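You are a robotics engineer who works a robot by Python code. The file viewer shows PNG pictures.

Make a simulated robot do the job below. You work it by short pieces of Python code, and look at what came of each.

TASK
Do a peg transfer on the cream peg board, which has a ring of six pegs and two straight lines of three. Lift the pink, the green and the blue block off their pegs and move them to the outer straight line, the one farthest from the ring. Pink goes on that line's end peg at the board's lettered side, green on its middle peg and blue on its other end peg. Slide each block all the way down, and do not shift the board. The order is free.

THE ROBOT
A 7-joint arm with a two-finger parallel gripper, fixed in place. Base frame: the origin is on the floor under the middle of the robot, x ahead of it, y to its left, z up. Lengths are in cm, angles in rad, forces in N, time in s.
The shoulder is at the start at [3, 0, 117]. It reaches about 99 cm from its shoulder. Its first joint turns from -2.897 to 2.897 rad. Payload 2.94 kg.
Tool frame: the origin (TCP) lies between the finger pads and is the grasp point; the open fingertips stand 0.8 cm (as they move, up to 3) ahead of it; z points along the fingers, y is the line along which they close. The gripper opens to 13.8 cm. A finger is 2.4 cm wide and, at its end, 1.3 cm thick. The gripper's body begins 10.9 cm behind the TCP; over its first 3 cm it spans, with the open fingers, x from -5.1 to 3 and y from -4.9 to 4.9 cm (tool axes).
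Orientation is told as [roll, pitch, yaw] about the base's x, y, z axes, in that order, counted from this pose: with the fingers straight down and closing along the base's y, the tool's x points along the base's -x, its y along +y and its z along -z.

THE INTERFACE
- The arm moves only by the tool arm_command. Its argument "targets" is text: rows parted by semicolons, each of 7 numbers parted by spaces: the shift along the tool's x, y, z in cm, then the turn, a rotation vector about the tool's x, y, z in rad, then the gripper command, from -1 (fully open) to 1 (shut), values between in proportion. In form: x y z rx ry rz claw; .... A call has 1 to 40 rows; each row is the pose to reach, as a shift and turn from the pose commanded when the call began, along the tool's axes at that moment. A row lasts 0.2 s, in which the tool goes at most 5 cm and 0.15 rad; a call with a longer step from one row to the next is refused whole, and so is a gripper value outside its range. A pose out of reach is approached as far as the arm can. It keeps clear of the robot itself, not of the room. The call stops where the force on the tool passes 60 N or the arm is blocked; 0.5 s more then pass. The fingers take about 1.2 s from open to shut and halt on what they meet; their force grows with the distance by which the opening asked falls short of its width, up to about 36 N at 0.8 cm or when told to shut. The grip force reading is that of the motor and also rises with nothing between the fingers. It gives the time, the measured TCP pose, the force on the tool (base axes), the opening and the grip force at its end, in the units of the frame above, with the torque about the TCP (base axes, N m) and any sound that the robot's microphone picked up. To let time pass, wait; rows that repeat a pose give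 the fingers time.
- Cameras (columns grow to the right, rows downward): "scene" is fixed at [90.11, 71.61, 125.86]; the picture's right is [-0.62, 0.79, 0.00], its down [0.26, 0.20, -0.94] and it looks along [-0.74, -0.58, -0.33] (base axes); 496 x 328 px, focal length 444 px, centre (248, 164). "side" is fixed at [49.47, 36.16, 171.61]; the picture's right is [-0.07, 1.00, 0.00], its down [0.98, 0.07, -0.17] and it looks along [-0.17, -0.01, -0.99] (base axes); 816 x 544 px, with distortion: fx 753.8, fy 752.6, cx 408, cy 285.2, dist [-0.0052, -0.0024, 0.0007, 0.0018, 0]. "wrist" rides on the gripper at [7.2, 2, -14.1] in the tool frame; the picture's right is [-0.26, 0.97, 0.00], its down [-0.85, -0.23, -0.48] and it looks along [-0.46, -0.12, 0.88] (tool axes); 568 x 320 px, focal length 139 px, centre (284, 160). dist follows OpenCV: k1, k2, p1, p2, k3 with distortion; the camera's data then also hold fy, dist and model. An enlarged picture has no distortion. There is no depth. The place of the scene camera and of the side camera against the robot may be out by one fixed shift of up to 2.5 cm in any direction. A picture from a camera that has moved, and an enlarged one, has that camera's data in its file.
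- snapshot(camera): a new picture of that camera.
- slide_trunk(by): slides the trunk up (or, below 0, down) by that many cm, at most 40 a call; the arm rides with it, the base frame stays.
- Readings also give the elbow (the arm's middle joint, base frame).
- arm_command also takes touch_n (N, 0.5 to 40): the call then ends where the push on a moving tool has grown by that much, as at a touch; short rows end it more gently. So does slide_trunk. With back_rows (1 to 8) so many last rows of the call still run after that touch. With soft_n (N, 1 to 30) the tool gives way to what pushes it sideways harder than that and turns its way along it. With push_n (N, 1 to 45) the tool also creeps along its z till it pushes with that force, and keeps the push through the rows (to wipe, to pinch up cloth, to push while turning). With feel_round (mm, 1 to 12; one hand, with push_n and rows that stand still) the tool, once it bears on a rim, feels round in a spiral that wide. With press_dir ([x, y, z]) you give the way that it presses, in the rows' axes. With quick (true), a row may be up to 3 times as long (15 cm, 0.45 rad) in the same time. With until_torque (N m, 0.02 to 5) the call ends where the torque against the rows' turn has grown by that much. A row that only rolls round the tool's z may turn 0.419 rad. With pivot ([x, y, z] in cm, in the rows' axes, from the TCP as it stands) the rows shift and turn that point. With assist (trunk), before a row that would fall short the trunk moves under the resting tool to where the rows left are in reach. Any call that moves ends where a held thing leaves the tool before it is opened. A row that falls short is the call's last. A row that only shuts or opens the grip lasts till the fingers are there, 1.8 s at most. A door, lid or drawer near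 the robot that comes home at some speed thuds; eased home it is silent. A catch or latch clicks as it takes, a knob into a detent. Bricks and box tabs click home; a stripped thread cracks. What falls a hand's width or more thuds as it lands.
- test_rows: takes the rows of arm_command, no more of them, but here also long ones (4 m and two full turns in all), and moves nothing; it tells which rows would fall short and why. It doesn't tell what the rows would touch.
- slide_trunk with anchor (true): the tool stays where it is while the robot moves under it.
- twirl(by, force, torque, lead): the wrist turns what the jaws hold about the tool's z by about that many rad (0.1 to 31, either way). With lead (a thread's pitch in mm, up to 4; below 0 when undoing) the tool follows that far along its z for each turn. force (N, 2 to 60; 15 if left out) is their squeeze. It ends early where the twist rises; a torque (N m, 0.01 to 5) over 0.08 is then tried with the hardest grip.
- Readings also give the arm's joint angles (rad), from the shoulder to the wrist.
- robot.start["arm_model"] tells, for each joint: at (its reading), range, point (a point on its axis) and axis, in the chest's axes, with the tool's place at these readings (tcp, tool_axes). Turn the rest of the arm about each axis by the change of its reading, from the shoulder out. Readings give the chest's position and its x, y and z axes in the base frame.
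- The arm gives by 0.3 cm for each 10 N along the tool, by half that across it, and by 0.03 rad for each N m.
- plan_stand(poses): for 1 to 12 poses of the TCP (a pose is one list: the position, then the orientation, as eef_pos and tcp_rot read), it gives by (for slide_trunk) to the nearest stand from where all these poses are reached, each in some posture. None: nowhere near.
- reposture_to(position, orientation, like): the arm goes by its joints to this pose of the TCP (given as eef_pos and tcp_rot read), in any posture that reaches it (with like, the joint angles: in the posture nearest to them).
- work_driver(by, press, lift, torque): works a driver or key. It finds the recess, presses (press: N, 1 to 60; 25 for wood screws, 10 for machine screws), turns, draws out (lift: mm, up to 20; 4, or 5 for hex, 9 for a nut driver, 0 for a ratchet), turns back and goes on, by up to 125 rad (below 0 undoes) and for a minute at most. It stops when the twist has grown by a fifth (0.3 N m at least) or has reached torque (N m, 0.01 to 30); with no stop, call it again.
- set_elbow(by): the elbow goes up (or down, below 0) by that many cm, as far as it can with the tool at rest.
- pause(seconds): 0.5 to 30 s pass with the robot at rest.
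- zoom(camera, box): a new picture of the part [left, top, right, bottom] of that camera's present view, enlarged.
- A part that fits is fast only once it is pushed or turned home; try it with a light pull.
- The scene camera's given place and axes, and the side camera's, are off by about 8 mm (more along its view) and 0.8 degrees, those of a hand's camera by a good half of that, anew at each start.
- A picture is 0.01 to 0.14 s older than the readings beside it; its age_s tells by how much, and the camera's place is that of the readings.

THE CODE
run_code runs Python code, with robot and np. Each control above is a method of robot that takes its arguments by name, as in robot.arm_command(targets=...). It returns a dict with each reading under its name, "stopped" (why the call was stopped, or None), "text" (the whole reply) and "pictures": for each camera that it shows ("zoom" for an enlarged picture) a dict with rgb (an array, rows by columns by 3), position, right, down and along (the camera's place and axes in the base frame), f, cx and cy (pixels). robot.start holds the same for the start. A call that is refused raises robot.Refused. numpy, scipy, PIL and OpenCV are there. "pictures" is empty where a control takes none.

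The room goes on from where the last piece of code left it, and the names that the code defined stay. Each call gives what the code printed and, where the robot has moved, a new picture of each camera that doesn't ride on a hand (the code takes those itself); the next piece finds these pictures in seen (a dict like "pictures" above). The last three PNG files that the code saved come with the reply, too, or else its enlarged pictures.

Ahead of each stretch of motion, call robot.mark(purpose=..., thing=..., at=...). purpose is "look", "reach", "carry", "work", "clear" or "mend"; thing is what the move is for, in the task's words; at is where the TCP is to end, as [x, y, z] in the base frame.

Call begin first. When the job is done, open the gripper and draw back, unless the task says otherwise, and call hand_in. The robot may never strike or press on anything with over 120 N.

Request:
begin()

```text
The code runs in /workdir/runs/start0.
time_s: 0.0
eef_pos: [34.72, 18.39, 113.64]
tcp_rot: [-0.002, 0.0, 0.001]
force: [-0.2, 0.7, -0.4]
moment: [0.0, -0.02, 0.03]
width: 13.81
grasp_force: 0.0
joint angles: [-0.553, 0.009, -0.028, 2.014, 0.0, 1.119, 0.525]
elbow: [5.99, 1.71, 152.81]
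trunk travel left (down, up): [-39.1, 6.3]
chest position: [0.03, -0.07, 117.05]
chest axes: [[1.0, 0.0004, 0.0], [-0.0004, 1.0, 0.0], [0.0, 0.0, 1.0]]
at 0 s; pictures: scene, side
```

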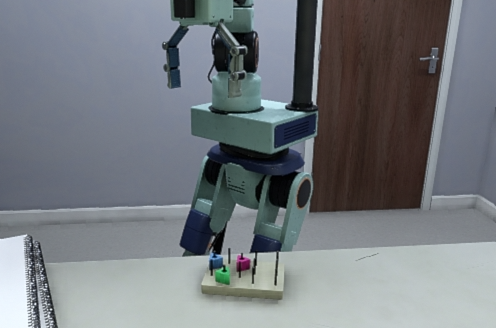

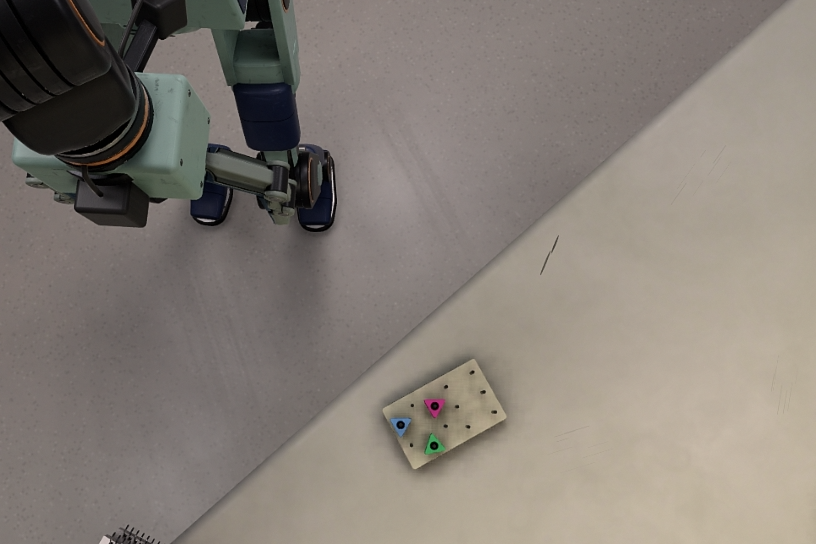

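```python
from PIL import Image
import json
s=robot.start
for k,v in s.items():
    if k not in('pictures',):
        print(k,v)
for k,v in s['pictures'].items():
    print(k,{a:b for a,b in v.items() if a!='rgb'})
z1=robot.zoom(camera='side',box=[370,345,520,480])
z2=robot.zoom(camera='scene',box=[190,235,300,310])
for z,n in((z1,'side'),(z2,'scene')):
    p=z['pictures']['zoom']
    print(z['text'])
    print(p['rgb'].shape,{a:b for a,b in p.items() if a!='rgb'})
    Image.fromarray(p['rgb']).save(f'z_{n}.png')
w=robot.snapshot(camera='wrist')
print({a:b for a,b in w['pictures']['wrist'].items() if a!='rgb'})
Image.fromarray(w['pictures']['wrist']['rgb']).save('w0.png')
```

```text
stopped None
text time_s: 0.0
eef_pos: [34.72, 18.39, 113.64]
tcp_rot: [-0.002, 0.0, 0.001]
force: [-0.2, 0.7, -0.4]
moment: [0.0, -0.02, 0.03]
width: 13.81
grasp_force: 0.0
joint angles: [-0.553, 0.009, -0.028, 2.014, 0.0, 1.119, 0.525]
elbow: [5.99, 1.71, 152.81]
trunk travel left (down, up): [-39.1, 6.3]
chest position: [0.03, -0.07, 117.05]
chest axes: [[1.0, 0.0004, 0.0], [-0.0004, 1.0, 0.0], [0.0, 0.0, 1.0]]
time_s 0.0
eef_pos [34.72, 18.39, 113.64]
tcp_rot [-0.002, 0.0, 0.001]
force [-0.2, 0.7, -0.4]
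moment [0.0, -0.02, 0.03]
width 13.81
grasp_force 0.0
joint angles [-0.553, 0.009, -0.028, 2.014, 0.0, 1.119, 0.525]
elbow [5.99, 1.71, 152.81]
trunk travel left (down, up) [-39.1, 6.3]
chest position [0.03, -0.07, 117.05]
chest axes [[1.0, 0.0004, 0.0], [-0.0004, 1.0, 0.0], [0.0, 0.0, 1.0]]
arm_model {'at': [-0.55362, 0.0082, -0.02827, 2.01411, 0.00035, 1.11928, 0.52465], 'range': [[-2.86234, 2.86234], [-1.46608, 2.05949], [-2.56563, 2.56563], [0.03491, 2.56563], [-2.86234, 2.86234], [-2.00713, 2.00713], [-3.00197, 3.00197]], 'point': [[3.0, 0.0, -14.0], [3.0, 0.0, 0.0], [3.08, 0.05, 10.8], [6.21, 1.87, 35.97], [16.22, 7.67, 34.16], [34.75, 18.41, 23.78], [34.75, 18.41, 16.78]], 'axis': [[0.0, 0.0, -1.0], [-0.5257, 0.8507, 0.0], [0.007, 0.0043, 1.0], [-0.5015, 0.8652, -0.0002], [0.7785, 0.4511, -0.4363], [-0.5014, 0.8652, 0.0], [0.0, 0.0, -1.0]], 'slides': [False, False, False, False, False, False, False], 'tcp': [34.75, 18.41, -3.42], 'tool_axes': [[-1.0, -0.0004, 0.0], [-0.0004, 1.0, 0.0], [0.0, 0.0, -1.0]]}
scene {'position': array([ 90.11,  71.61, 125.86]), 'right': array([-0.6173,  0.7867,  0.    ]), 'down': array([ 0.2574,  0.2019, -0.945 ]), 'along': array([-0.7434, -0.5833, -0.3272]), 'f': 444.2, 'cx': 248.0, 'cy': 164.0, 'age_s': 0.039}
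wrist {'position': array([ 27.44,  20.37, 127.68]), 'right': array([2.601e-01, 9.656e-01, 3.000e-04]), 'down': array([ 0.8496, -0.2289,  0.4752]), 'along': array([ 0.4589, -0.1233, -0.8799]), 'f': 138.7, 'cx': 284.0, 'cy': 160.0, 'age_s': 0.042}
side {'position': array([ 49.47,  36.16, 171.61]), 'right': array([-0.0707,  0.9975,  0.    ]), 'down': array([ 0.9828,  0.0697, -0.1713]), 'along': array([-0.1709, -0.0121, -0.9852]), 'f': 753.8, 'cx': 408.0, 'cy': 285.2, 'fy': 752.6, 'dist': array([-0.0052, -0.0024,  0.0007,  0.0018,  0.    ]), 'model': 'radial', 'age_s': 0.04}
4.00 times; it has an f, cx and cy of its own
(542, 816, 3) {'position': array([ 49.47,  36.16, 171.61]), 'right': array([-0.0707,  0.9975,  0.    ]), 'down': array([ 0.9828,  0.0697, -0.1713]), 'along': array([-0.1709, -0.0121, -0.9852]), 'f': 3018.7, 'cx': 260.2, 'cy': -239.6, 'age_s': 0.04}
4.37 times; it has an f, cx and cy of its own
(328, 496, 3) {'position': array([ 90.11,  71.61, 125.86]), 'right': array([-0.6173,  0.7867,  0.    ]), 'down': array([ 0.2574,  0.2019, -0.945 ]), 'along': array([-0.7434, -0.5833, -0.3272]), 'f': 1942.7, 'cx': 261.1, 'cy': -310.5, 'age_s': 0.039}
{'position': array([ 27.44,  20.37, 127.68]), 'right': array([2.601e-01, 9.656e-01, 3.000e-04]), 'down': array([ 0.8496, -0.2289,  0.4752]), 'along': array([ 0.4589, -0.1233, -0.8799]), 'f': 138.7, 'cx': 284.0, 'cy': 160.0, 'age_s': 0.042}
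at 0 s; pictures: z_side.png, z_scene.png, w0.png
```

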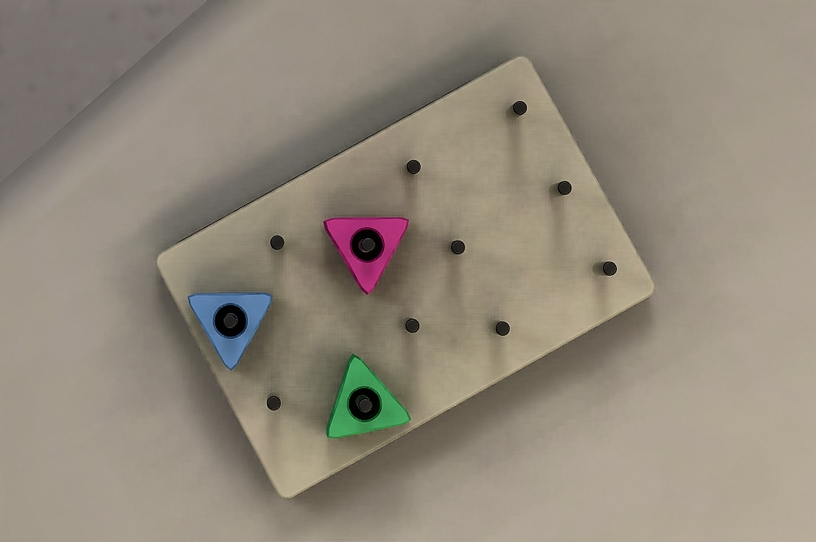

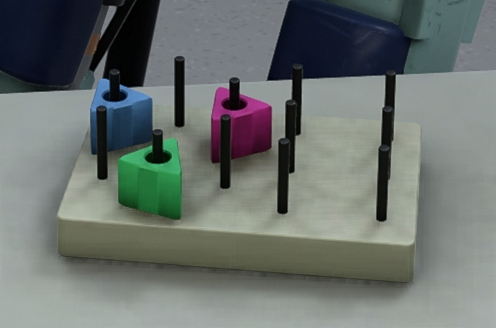

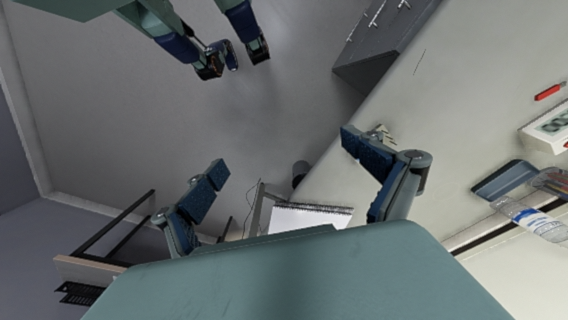

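```python
import cv2
def Z(cam,box,name=None,up=1):
    z=robot.zoom(camera=cam,box=box)
    p=z['pictures']['zoom']
    if name:
        im=Image.fromarray(p['rgb'])
        if up!=1: im=im.resize((int(im.width*up),int(im.height*up)),Image.LANCZOS)
        im.save(name)
    print(z['text'],p['rgb'].shape,p['f'],p['cx'],p['cy'])
    return p
zs=Z('side',[377,355,513,474],'a_side.png',1.5)
zc=Z('scene',[198,245,288,302],'a_scene.png',2.5)
zw=Z('wrist',[335,105,429,158],'a_wrist.png',2)
```

```text
4.55 times; it has an f, cx and cy of its own (542, 816, 3) 3426.3 240.2 -317.8
5.51 times; it has an f, cx and cy of its own (328, 496, 3) 2448.1 275.6 -439.5
6.04 times; it has an f, cx and cy of its own (320, 568, 3) 837.5 -307.7 332.1
at 0 s; pictures: a_side.png, a_scene.png, a_wrist.png
```

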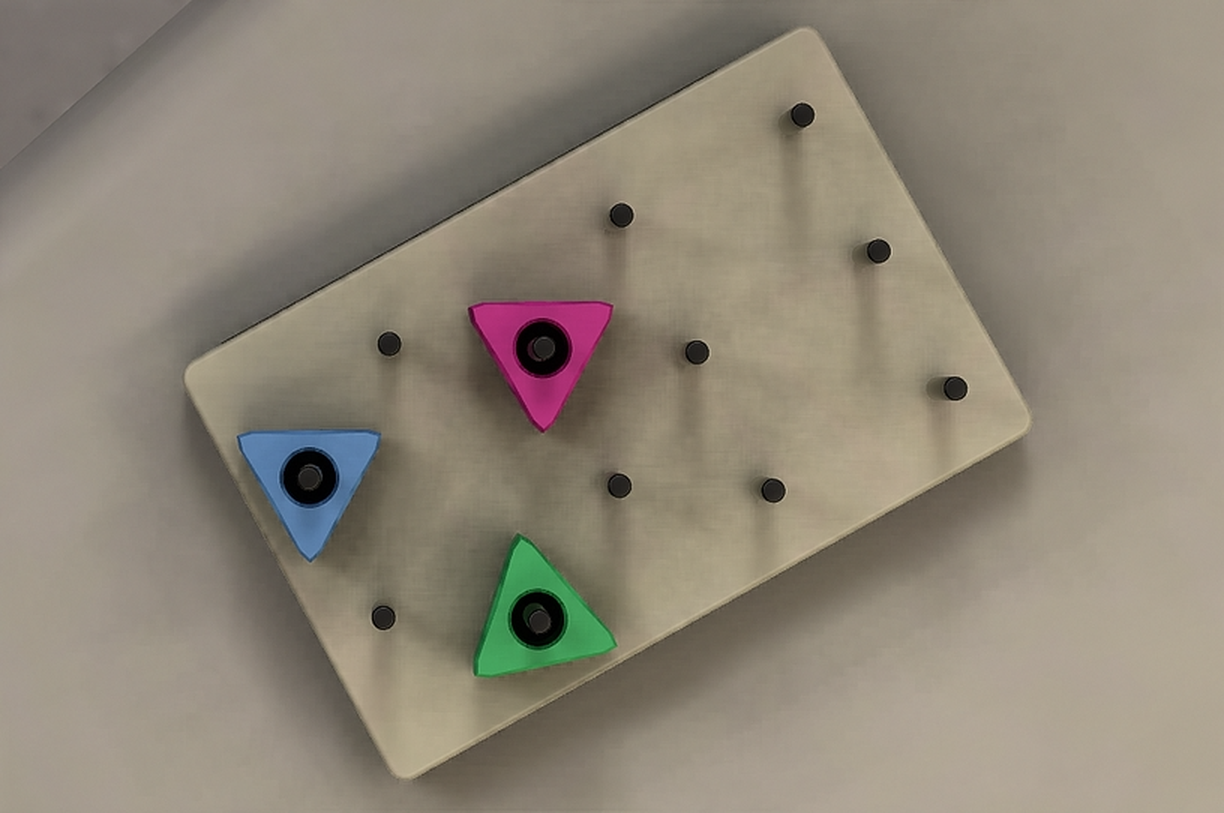

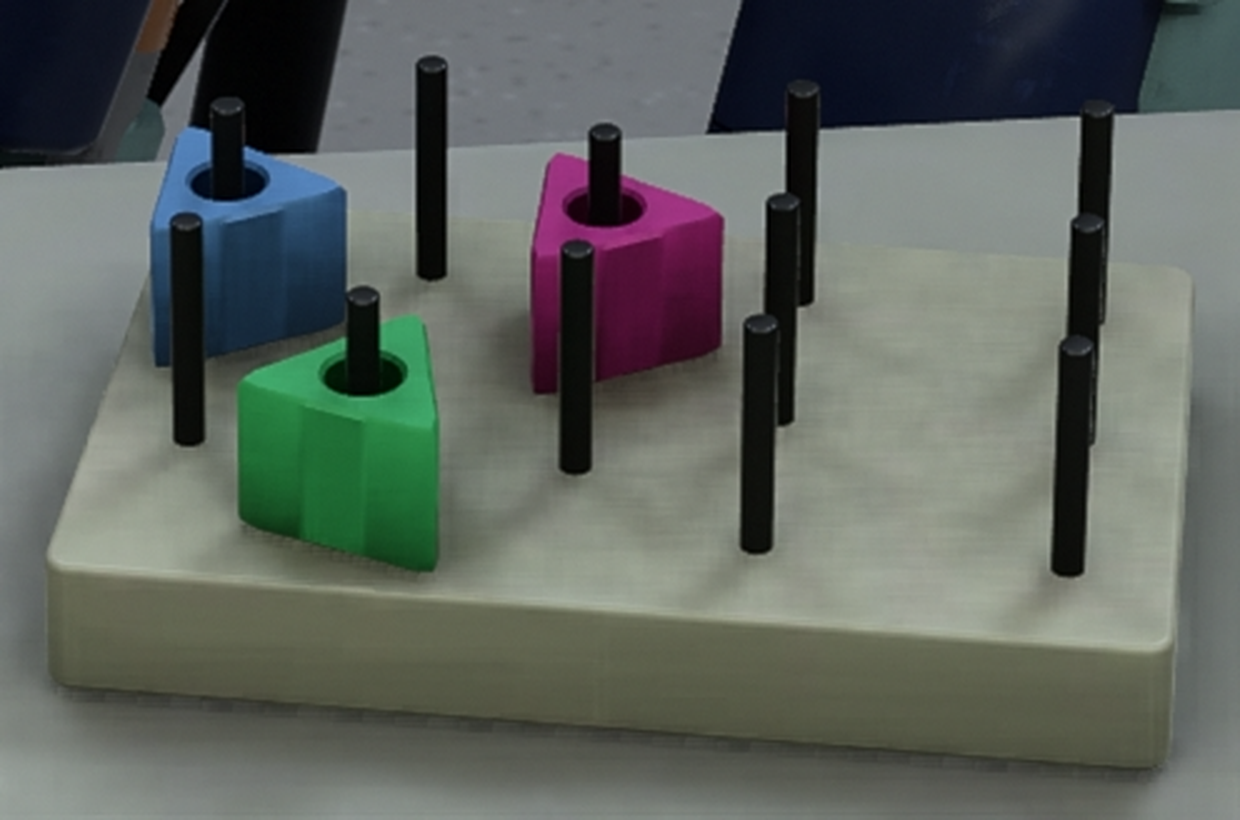

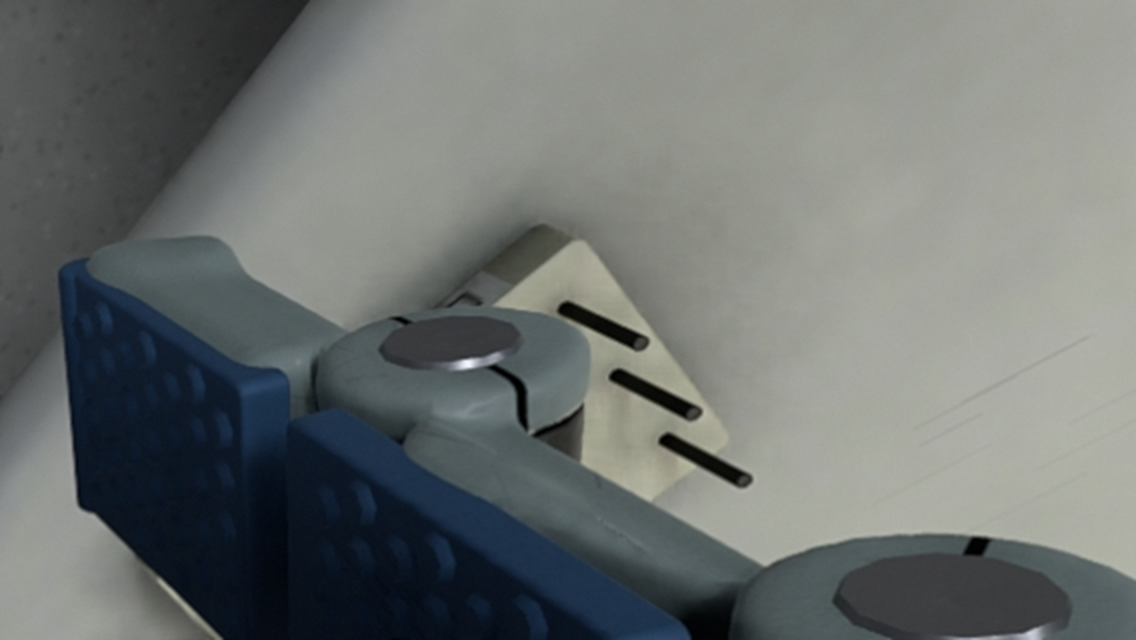

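```python
def ray(p,u,v):
    d=p['along']+p['right']*(u-p['cx'])/p['f']+p['down']*(v-p['cy'])/p['f']
    return np.array(p['position'],float),d/np.linalg.norm(d)
def proj(p,X):
    d=np.array(X)-p['position']
    z=d@p['along']
    return np.stack([p['cx']+p['f']*(d@p['right'])/z,p['cy']+p['f']*(d@p['down'])/z],-1)
def tri(rs):
    A=np.zeros((3,3));b=np.zeros(3)
    for o,d in rs:
        M=np.eye(3)-np.outer(d,d);A+=M;b+=M@o
    X=np.linalg.solve(A,b)
    return X,[np.linalg.norm(np.cross(X-o,d)) for o,d in rs]
def onz(p,u,v,z):
    o,d=ray(p,u,v);return o+d*(z-o[2])/d[2]
names=['R1','R2','R3','R4','R5','R6','A1','A2','A3','B1','B2','B3']
ps=dict(zip(names,np.array([(310,478),(389,343),(543,348),(619,485),(539,621),(383,617),(621,215),(697,352),(773,490),(802,114),(879,251),(955,388)])/1.5))
pc=dict(zip(names,np.array([(228,104),(432,63),(604,130),(577,247),(363,293),(186,220),(803,88),(783,201),(761,321),(1097,107),(1087,221),(1076,343)])/2.5))
np.set_printoptions(precision=3,suppress=True)
P={}
for n in names:
    P[n],e=tri([ray(zs,*ps[n]),ray(zc,*pc[n])]);print(n,P[n],np.round(e,2))
pw={'B1':(641/2,342/2),'B2':(694/2,411/2),'B3':(745/2,480/2)}
for n in pw:
    print(n,tri([ray(zs,*ps[n]),ray(zw,*pw[n])]),tri([ray(zc,*pc[n]),ray(zw,*pw[n])]),onz(zw,*pw[n],P[n][2]))
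for n,b in {'R2':(431,274),'R6':(189,439),'R4':(575,467),'A3':(757,547),'B3':(1068,569)}.items():
    X,e=tri([(P[n],np.array([0,0,1.])),ray(zc,b[0]/2.5,b[1]/2.5)]);print(n,X,P[n][2]-X[2])
```

```text
R1 [50.63  35.24  94.703] [0.33 0.33]
R2 [48.61  36.228 94.609] [0.37 0.37]
R3 [48.548 38.465 94.631] [0.42 0.42]
R4 [50.465 39.697 94.698] [0.43 0.43]
R5 [52.476 38.689 94.784] [0.39 0.39]
R6 [52.553 36.449 94.758] [0.34 0.34]
A1 [46.535 39.459 94.55 ] [0.46 0.46]
A2 [48.472 40.694 94.633] [0.47 0.47]
A3 [50.401 41.915 94.726] [0.48 0.48]
B1 [44.886 41.992 94.506] [0.54 0.54]
B2 [46.839 43.229 94.599] [0.55 0.55]
B3 [48.767 44.442 94.68 ] [0.56 0.56]
B1 (array([44.449, 42.537, 94.169]), [np.float64(0.12120884152132574), np.float64(0.12120884152133415)]) (array([44.591, 41.904, 94.416]), [np.float64(0.6416409739508753), np.float64(0.6416409739508844)]) [44.199 42.405 94.506]
B2 (array([46.391, 43.815, 94.049]), [np.float64(0.12901374867698626), np.float64(0.12901374867700074)]) (array([46.444, 43.076, 94.429]), [np.float64(0.6539340657383891), np.float64(0.6539340657383723)]) [45.999 43.53  94.599]
B3 (array([48.337, 45.047, 94.037]), [np.float64(0.11896969531136417), np.float64(0.11896969531134795)]) (array([48.342, 44.255, 94.464]), [np.float64(0.6497103462914118), np.float64(0.6497103462914209)]) [47.862 44.666 94.68 ]
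R2 [48.747 36.07  92.163] 2.445634925156554
R6 [52.682 36.314 92.34 ] 2.4178153587960907
R4 [50.613 39.516 92.247] 2.4511423704076947
A3 [50.555 41.713 92.229] 2.496170837676843
B3 [48.929 44.202 92.15 ] 2.5303260170910704
at 0 s; pictures: none, as the robot has not moved
```

```python
f1=Z('scene',[145,25,265,105],'b_scene.png',2.5)
f2=Z('side',[190,135,326,235],'b_side.png',1.5)
f3=Z('wrist',[130,145,290,255],'b_wrist.png',2)
```

```text
4.10 times; it has an f, cx and cy of its own (328, 496, 3) 1821.3 424.3 569.9
5.39 times; it has an f, cx and cy of its own (542, 816, 3) 4064.8 1218.6 813.2
2.91 times; it has an f, cx and cy of its own (320, 568, 3) 403.5 499.3 43.6
at 0 s; pictures: b_scene.png, b_side.png, b_wrist.png
```

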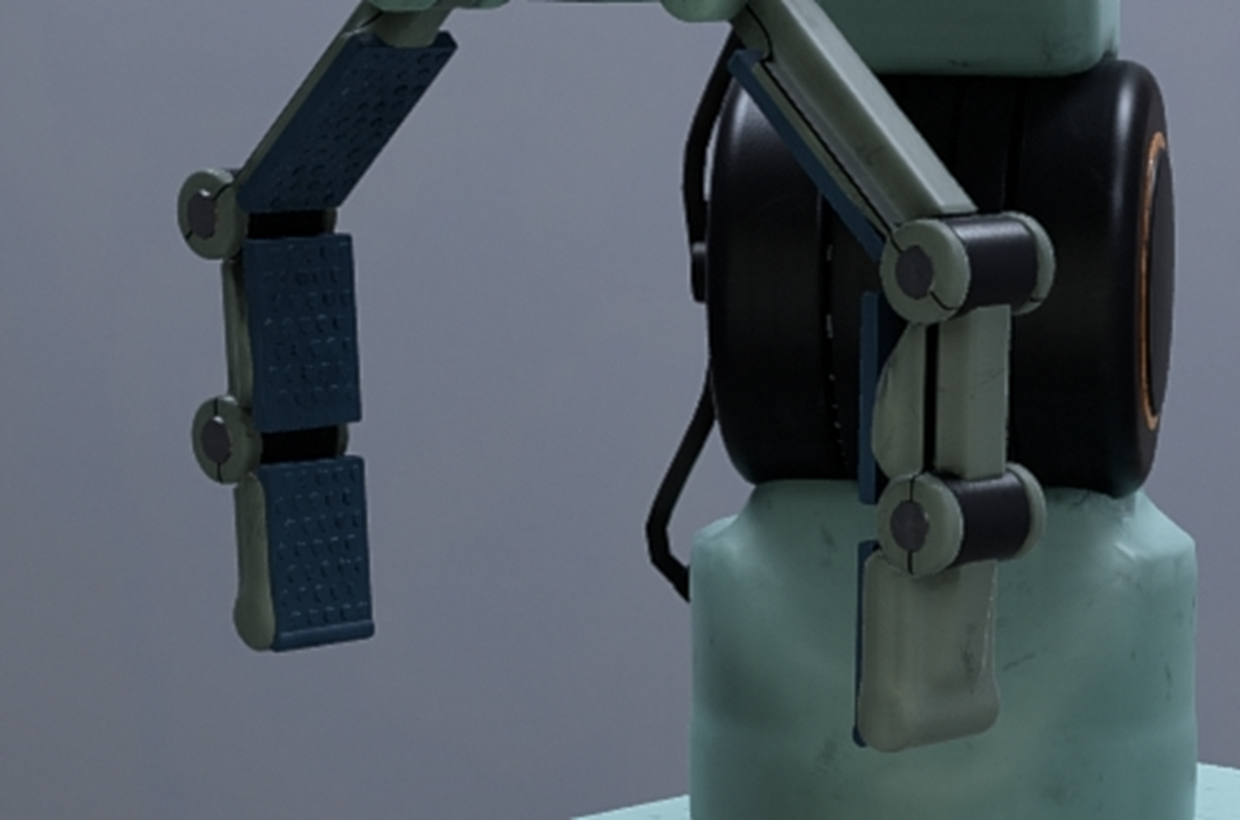

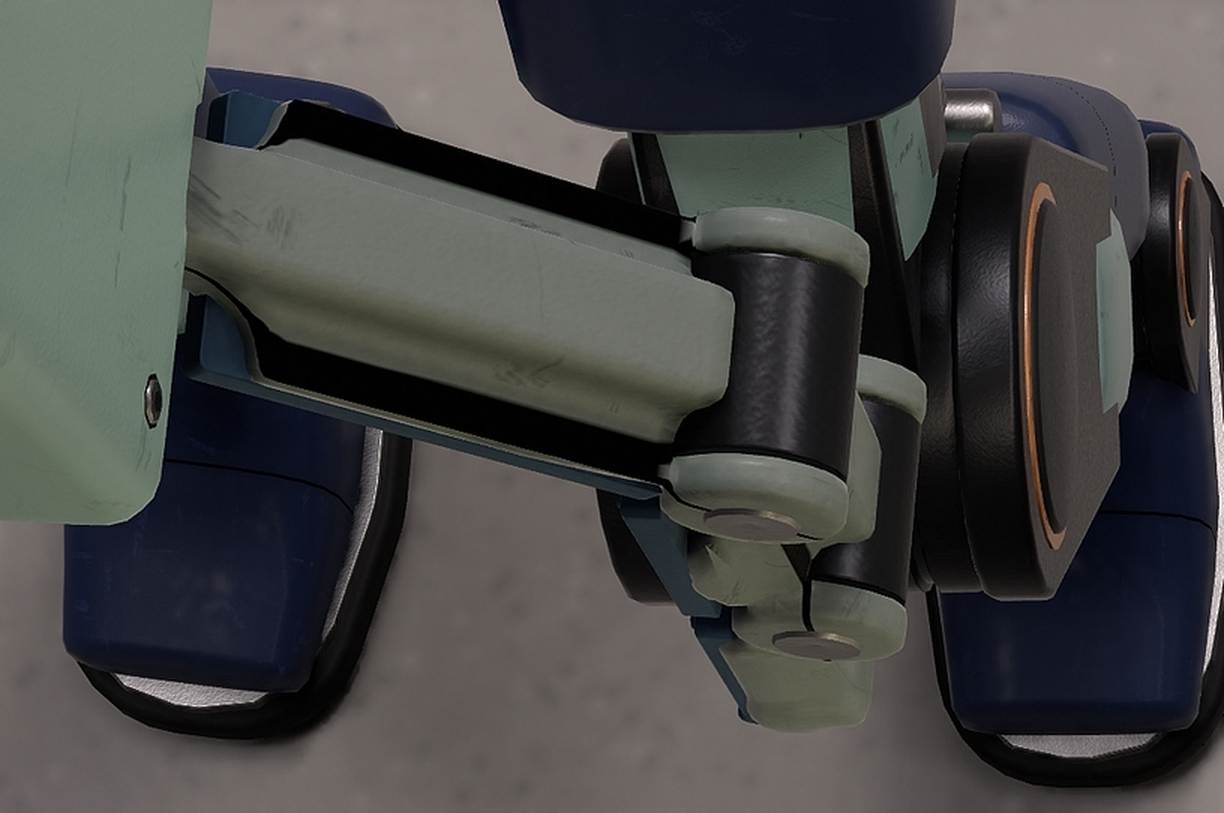

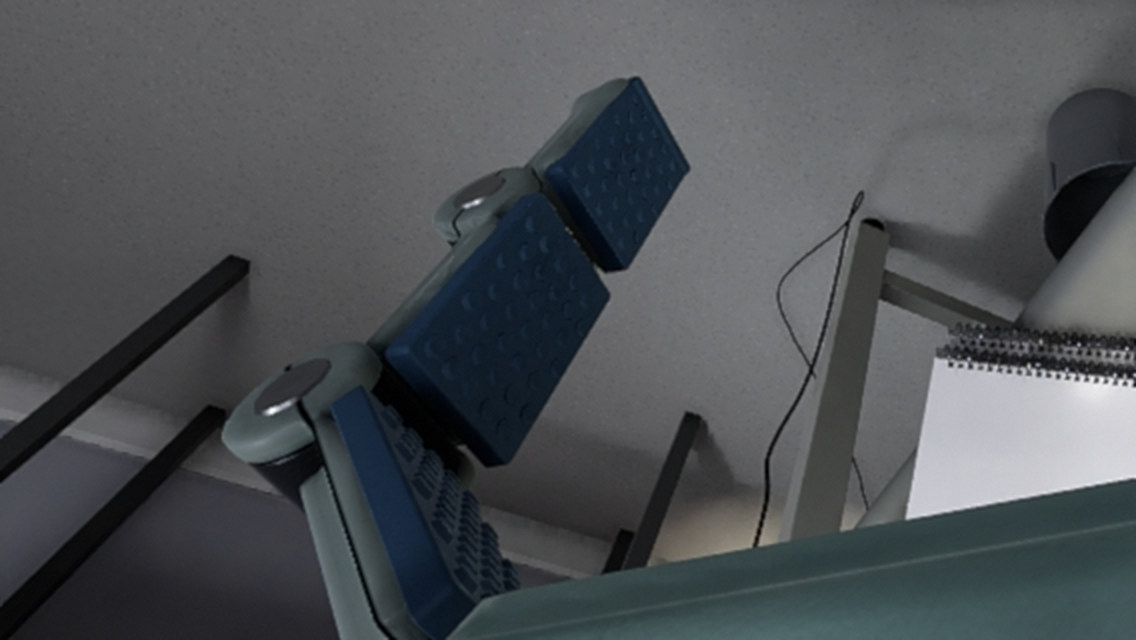

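```python
zb=Z('side',[352,378,488,468],None)
im=zb['rgb']
Image.fromarray(im[60:520,190:620]).resize((1290,1380),Image.LANCZOS).save('c_side.png')
```

```text
6.00 times; it has an f, cx and cy of its own (542, 816, 3) 4523.1 336.5 -557.1
at 0 s; pictures: c_side.png
```

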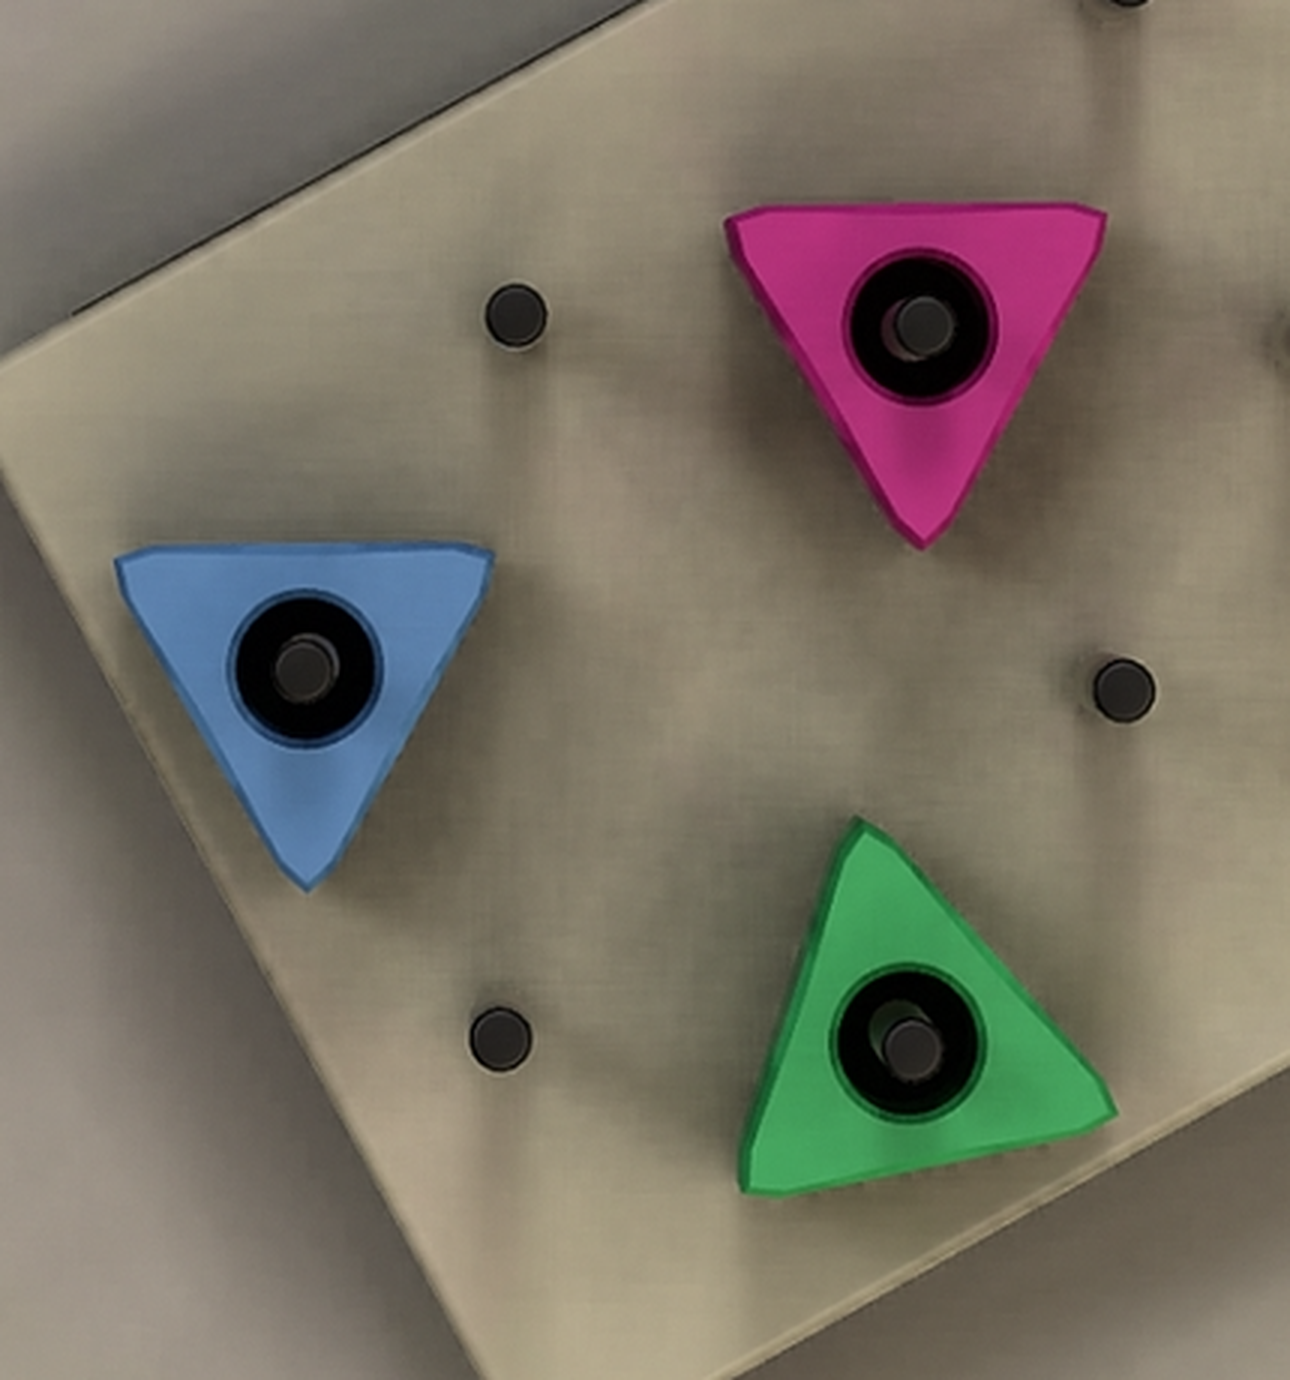

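```python
ZT=94.3
PG={n:onz(zs,*ps[n],ZT)[:2] for n in names}
def cpx(u,v): return (190+u/3,60+v/3)
BV={'pink':[(724,220),(1108,213),(922,550)],'blue':[(114,560),(495,553),(308,893)],'green':[(858,815),(1119,1114),(741,1193)]}
BL={}
for n,vs in BV.items():
    V=np.array([onz(zb,*cpx(*q),ZT-0.9)[:2] for q in vs]);c=V.mean(0)
    a=np.arctan2(*(V-c).T[::-1]);a0=np.angle(np.exp(3j*a).mean())/3
    BL[n]=(c,a0);print(n,c,np.degrees(a),np.degrees(a0),np.linalg.norm(V-c,axis=1))
for n in names: print(n,PG[n])
def rot2(a): return np.array([[np.cos(a),-np.sin(a)],[np.sin(a),np.cos(a)]])
RV,RF=1.27,0.71
def blockpoly(c,a):
    pts=[]
    for k in range(3):
        R=rot2(a+k*2*np.pi/3)
        pts+= [R@np.array([RV,0])]
        R=rot2(a+k*2*np.pi/3+np.pi/3)
        pts+= [R@np.array([RF,-0.9]),R@np.array([RF,0.9])]
    return np.array(pts)+c
def circ(c,r=0.165): 
    t=np.arange(16)*np.pi/8;return c+r*np.stack([np.cos(t),np.sin(t)],1)
def sep(A,B):
    best=-1e9
    for Pq,Q in((A,B),(B,A)):
        e=np.roll(Pq,-1,0)-Pq;n=np.stack([e[:,1],-e[:,0]],1);n/=np.linalg.norm(n,axis=1)[:,None]
        best=max(best,((Q@n.T).min(0)-(Pq*n).sum(1)).max())
    return best
def fingers(c,a,off,gv,gf,T=1.3):
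    R=rot2(a)
    def box(x0,x1): return c+np.array([[x0,off-1.2],[x1,off-1.2],[x1,off+1.2],[x0,off+1.2]])@R.T
    return box(RV,RV+gv+T),box(-RF-gf-T,-RF)
for n in BL:
  for k in range(3):
    c,a=BL[n];a=a+k*2*np.pi/3
    for off in(-0.8,-0.55,0,0.55,0.8):
        F=fingers(c,a,off,0.25,0.25)
        obs={m:circ(PG[m]) for m in names if np.linalg.norm(PG[m]-c)>1}
        obs.update({m:blockpoly(*BL[m]) for m in BL if m!=n})
        d=sorted([(round(min(sep(f,o) for f in F),2),m) for m,o in obs.items()])[:3]
        if [x for x in d if x[1][0] in 'RAB'][:1] and [x for x in d if x[1][0] in 'RAB'][0][0]<0: continue
        print(n,round(np.degrees(a)),off,[(float(x),y) for x,y in d])
```

```text
pink [48.265 38.806] [-114.68   124.69     4.753] 4.920786321980852 [1.257 1.263 1.248]
blue [50.415 35.468] [-114.992  125.006    4.758] 4.924231032989789 [1.245 1.252 1.249]
green [52.234 38.996] [-163.99    75.32   -43.932] -44.20061682129263 [1.275 1.265 1.257]
R1 [50.409 35.482]
R2 [48.359 36.51 ]
R3 [48.271 38.797]
R4 [50.188 40.048]
R5 [52.236 38.995]
R6 [52.34 36.7 ]
A1 [46.233 39.831]
A2 [48.168 41.082]
A3 [50.099 42.323]
B1 [44.545 42.441]
B2 [46.492 43.699]
B3 [48.423 44.932]
pink 5 -0.8 [(-0.1, 'green'), (0.41, 'blue'), (0.5, 'R2')]
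pink 5 -0.55 [(-0.1, 'green'), (0.26, 'R4'), (0.38, 'A1')]
blue 5 -0.8 [(0.5, 'R6'), (0.65, 'R2'), (1.99, 'green')]
blue 5 -0.55 [(0.25, 'R6'), (0.4, 'R2'), (1.74, 'green')]
blue 125 -0.8 [(0.31, 'green'), (0.44, 'pink'), (0.52, 'R6')]
blue 125 -0.55 [(0.28, 'R2'), (0.44, 'pink'), (0.56, 'green')]
blue 245 -0.8 [(0.4, 'pink'), (0.54, 'R2'), (0.66, 'R6')]
blue 245 -0.55 [(0.41, 'R6'), (0.61, 'pink'), (0.67, 'R2')]
green -44 0.8 [(0.11, 'R4'), (1.01, 'R6'), (1.43, 'A3')]
green 76 0.8 [(0.1, 'R6'), (0.6, 'pink'), (0.63, 'R4')]
green 196 0 [(-0.2, 'pink'), (0.21, 'R4'), (0.57, 'blue')]
green 196 0.55 [(-0.12, 'pink'), (0.09, 'blue'), (0.73, 'R6')]
green 196 0.8 [(-0.1, 'blue'), (0.1, 'pink'), (0.61, 'R6')]
at 0 s; pictures: none, as the robot has not moved
```

```python
from scipy.spatial.transform import Rotation as Rot
R0=np.diag([-1.,1,-1])
def Rof(rpy): return Rot.from_euler('xyz',rpy).as_matrix()@R0
def pose(r): return np.array(r['eef_pos'],float),Rof(r['tcp_rot'])
p0,Rt0=pose(s)
for t in [(-1.15,-6.9,.8),(1.15,-6.9,.8),(-1.15,6.9,.8),(1.15,6.9,.8)]:
    X=p0+Rt0@np.array(t)
    print(t,X,'scene',proj(f1,X)*2.5,'side',proj(f2,X)*1.5,'wrist',proj(f3,X)*2,proj(zw,X)*2)
print(tri([ray(f1,857/2.5,746/2.5),ray(f2,742/1.5,720/1.5)]))
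wp=s['pictures']['wrist']
print(Rt0.T@(wp['position']-p0),Rt0.T@wp['right'],Rt0.T@wp['down'],Rt0.T@wp['along'])
print(robot.plan_stand(poses=[[50.5,36,96,0,0,0.61],[48.4,45.5,96,0,0,1.61],[52.2,38.4,96,0,0,1.85],[46,43.5,96,0,0,0.57],[44.2,42,96,0,0,0.57]])['text'])
```

```text
(-1.15, -6.9, 0.8) [ 35.877  11.49  112.854] scene [270.705 635.368] side [-554.999  714.568] wrist [712.535 183.764] [-1209.152   864.628]
(1.15, -6.9, 0.8) [ 33.577  11.487 112.854] scene [366.687 618.811] side [-523.568  491.506] wrist [666.159  96.802] [-1305.412   684.13 ]
(-1.15, 6.9, 0.8) [ 35.863  25.29  112.826] scene [872.943 725.438] side [829.931 809.669] wrist [1341.428   36.377] [ 96.169 558.712]
(1.15, 6.9, 0.8) [ 33.563  25.287 112.826] scene [965.382 704.966] side [852.473 585.488] wrist [1333.387  -70.354] [ 79.479 337.184]
(array([ 34.891,  24.175, 112.224]), [np.float64(0.04248513801953827), np.float64(0.04248513801952632)])
[  7.278   1.959 -14.044] [-0.261  0.965 -0.002] [-0.849 -0.231 -0.475] [-0.459 -0.122  0.88 ]
by: 0.0
at 0 s; pictures: scene, side
```

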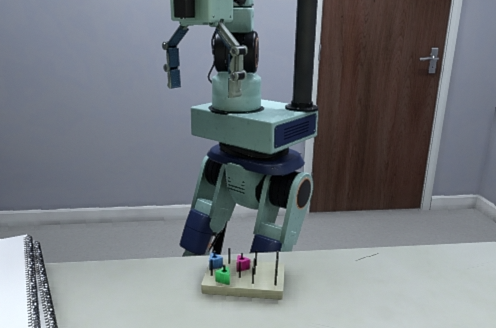

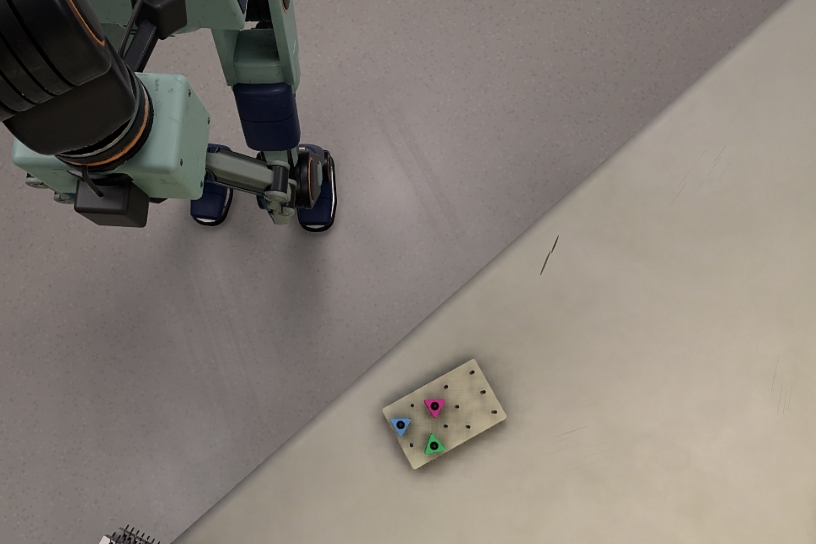

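```python
last=s
def claw(w): return float(np.clip(1-2*w/13.8,-1,1))
def Ryaw(deg): return Rof([0,0,np.radians(deg)])
def rows_for(poses):
    p,R=pose(last);out=[]
    for X,Rr,w in poses:
        d=R.T@(np.array(X)-p);rv=Rot.from_matrix(R.T@Rr).as_rotvec()
        out.append(' '.join(f'{x:.4f}' for x in [*d,*rv,claw(w)]))
    return '; '.join(out)
def ease(t): return t*t*(3-2*t)
def line(X,yaw,w0,w1,n,wfrac=1.0):
    p,R=pose(last);rv=Rot.from_matrix(R.T@Ryaw(yaw)).as_rotvec();out=[]
    for i in range(1,n+1):
        e=ease(i/n)
        out.append((p+(np.array(X)-p)*e,R@Rot.from_rotvec(rv*e).as_matrix(),w0+(w1-w0)*min(1,i/n/wfrac)))
    return out
def go(poses,**kw):
    global last
    r=robot.arm_command(targets=rows_for(poses),**kw);last=r
    print(r['text']);return r
path=line([46.8,31.3,105.5],27,13.8,2.8,9,0.8)
print(robot.test_rows(targets=rows_for(path))['text'])
robot.mark(purpose='reach',thing='blue block',at=[51.6,36.8,96.2])
r1=go(path)
w1=robot.snapshot(camera='wrist')['pictures']['wrist']
Image.fromarray(w1['rgb']).resize((1136,640),Image.LANCZOS).save('w1.png')
```

```text
every row is in reach
time_s: 2.2
eef_pos: [46.86, 31.33, 105.49]
tcp_rot: [-0.003, 0.006, 0.472]
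force: [-0.7, -1.0, 1.8]
moment: [-0.01, 0.03, 0.0]
width: 2.81
grasp_force: 0.1
joint angles: [-0.574, 0.543, 0.068, 1.518, -0.042, 1.086, 0.176]
elbow: [20.83, 11.89, 146.02]
joints allow a turn about the tool's z of: [3.491, -3.84]
trunk travel left (down, up): [-39.1, 6.3]
chest position: [0.04, -0.06, 117.05]
chest axes: [[1.0, 0.0, -0.0001], [0.0, 1.0, -0.0001], [0.0001, 0.0001, 1.0]]
at 2 s; pictures: scene, side, w1.png
```

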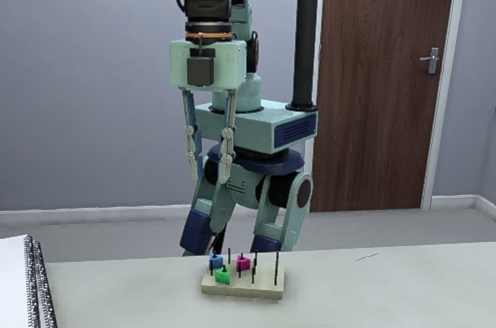

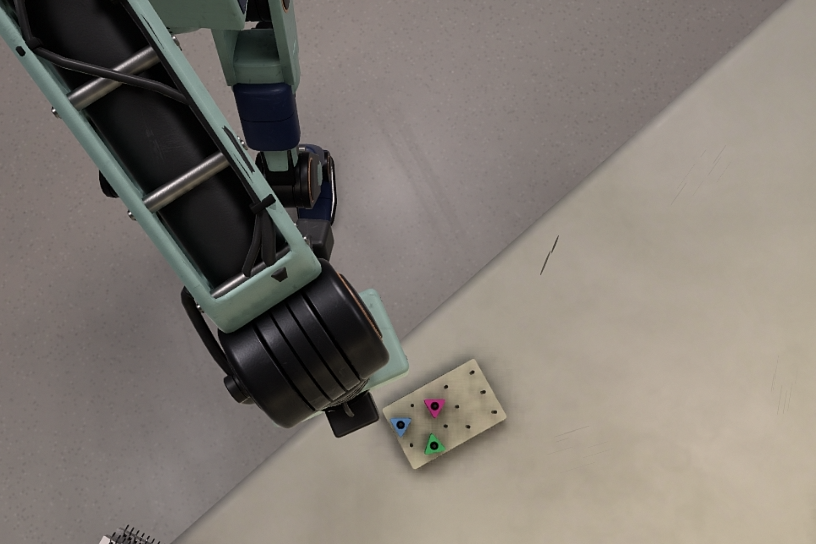

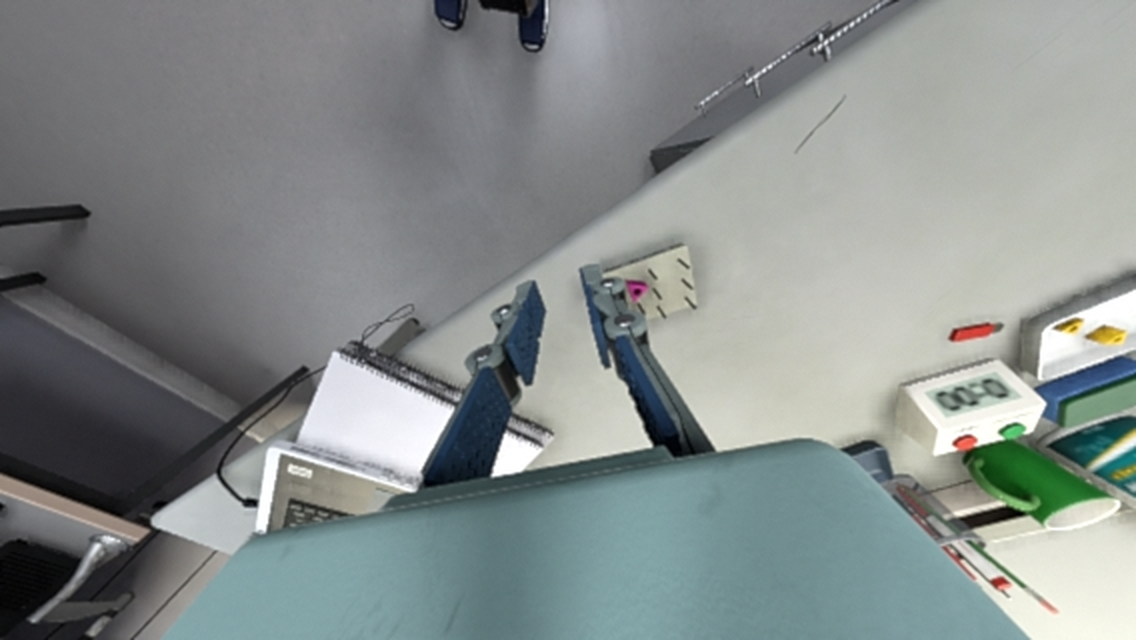

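```python
w1a=Z('wrist',[275,115,369,168],'w1a.png',2.5)
w1b=Z('wrist',[230,125,324,178],'w1b.png',2.5)
c1=Z('scene',[168,137,251,192],'c1.png',2.5)
```

```text
6.04 times; it has an f, cx and cy of its own (320, 568, 3) 837.5 54.6 271.7
6.04 times; it has an f, cx and cy of its own (320, 568, 3) 837.5 326.3 211.3
5.96 times; it has an f, cx and cy of its own (328, 496, 3) 2649.1 477.6 161.0
at 2 s; pictures: w1a.png, w1b.png, c1.png
```

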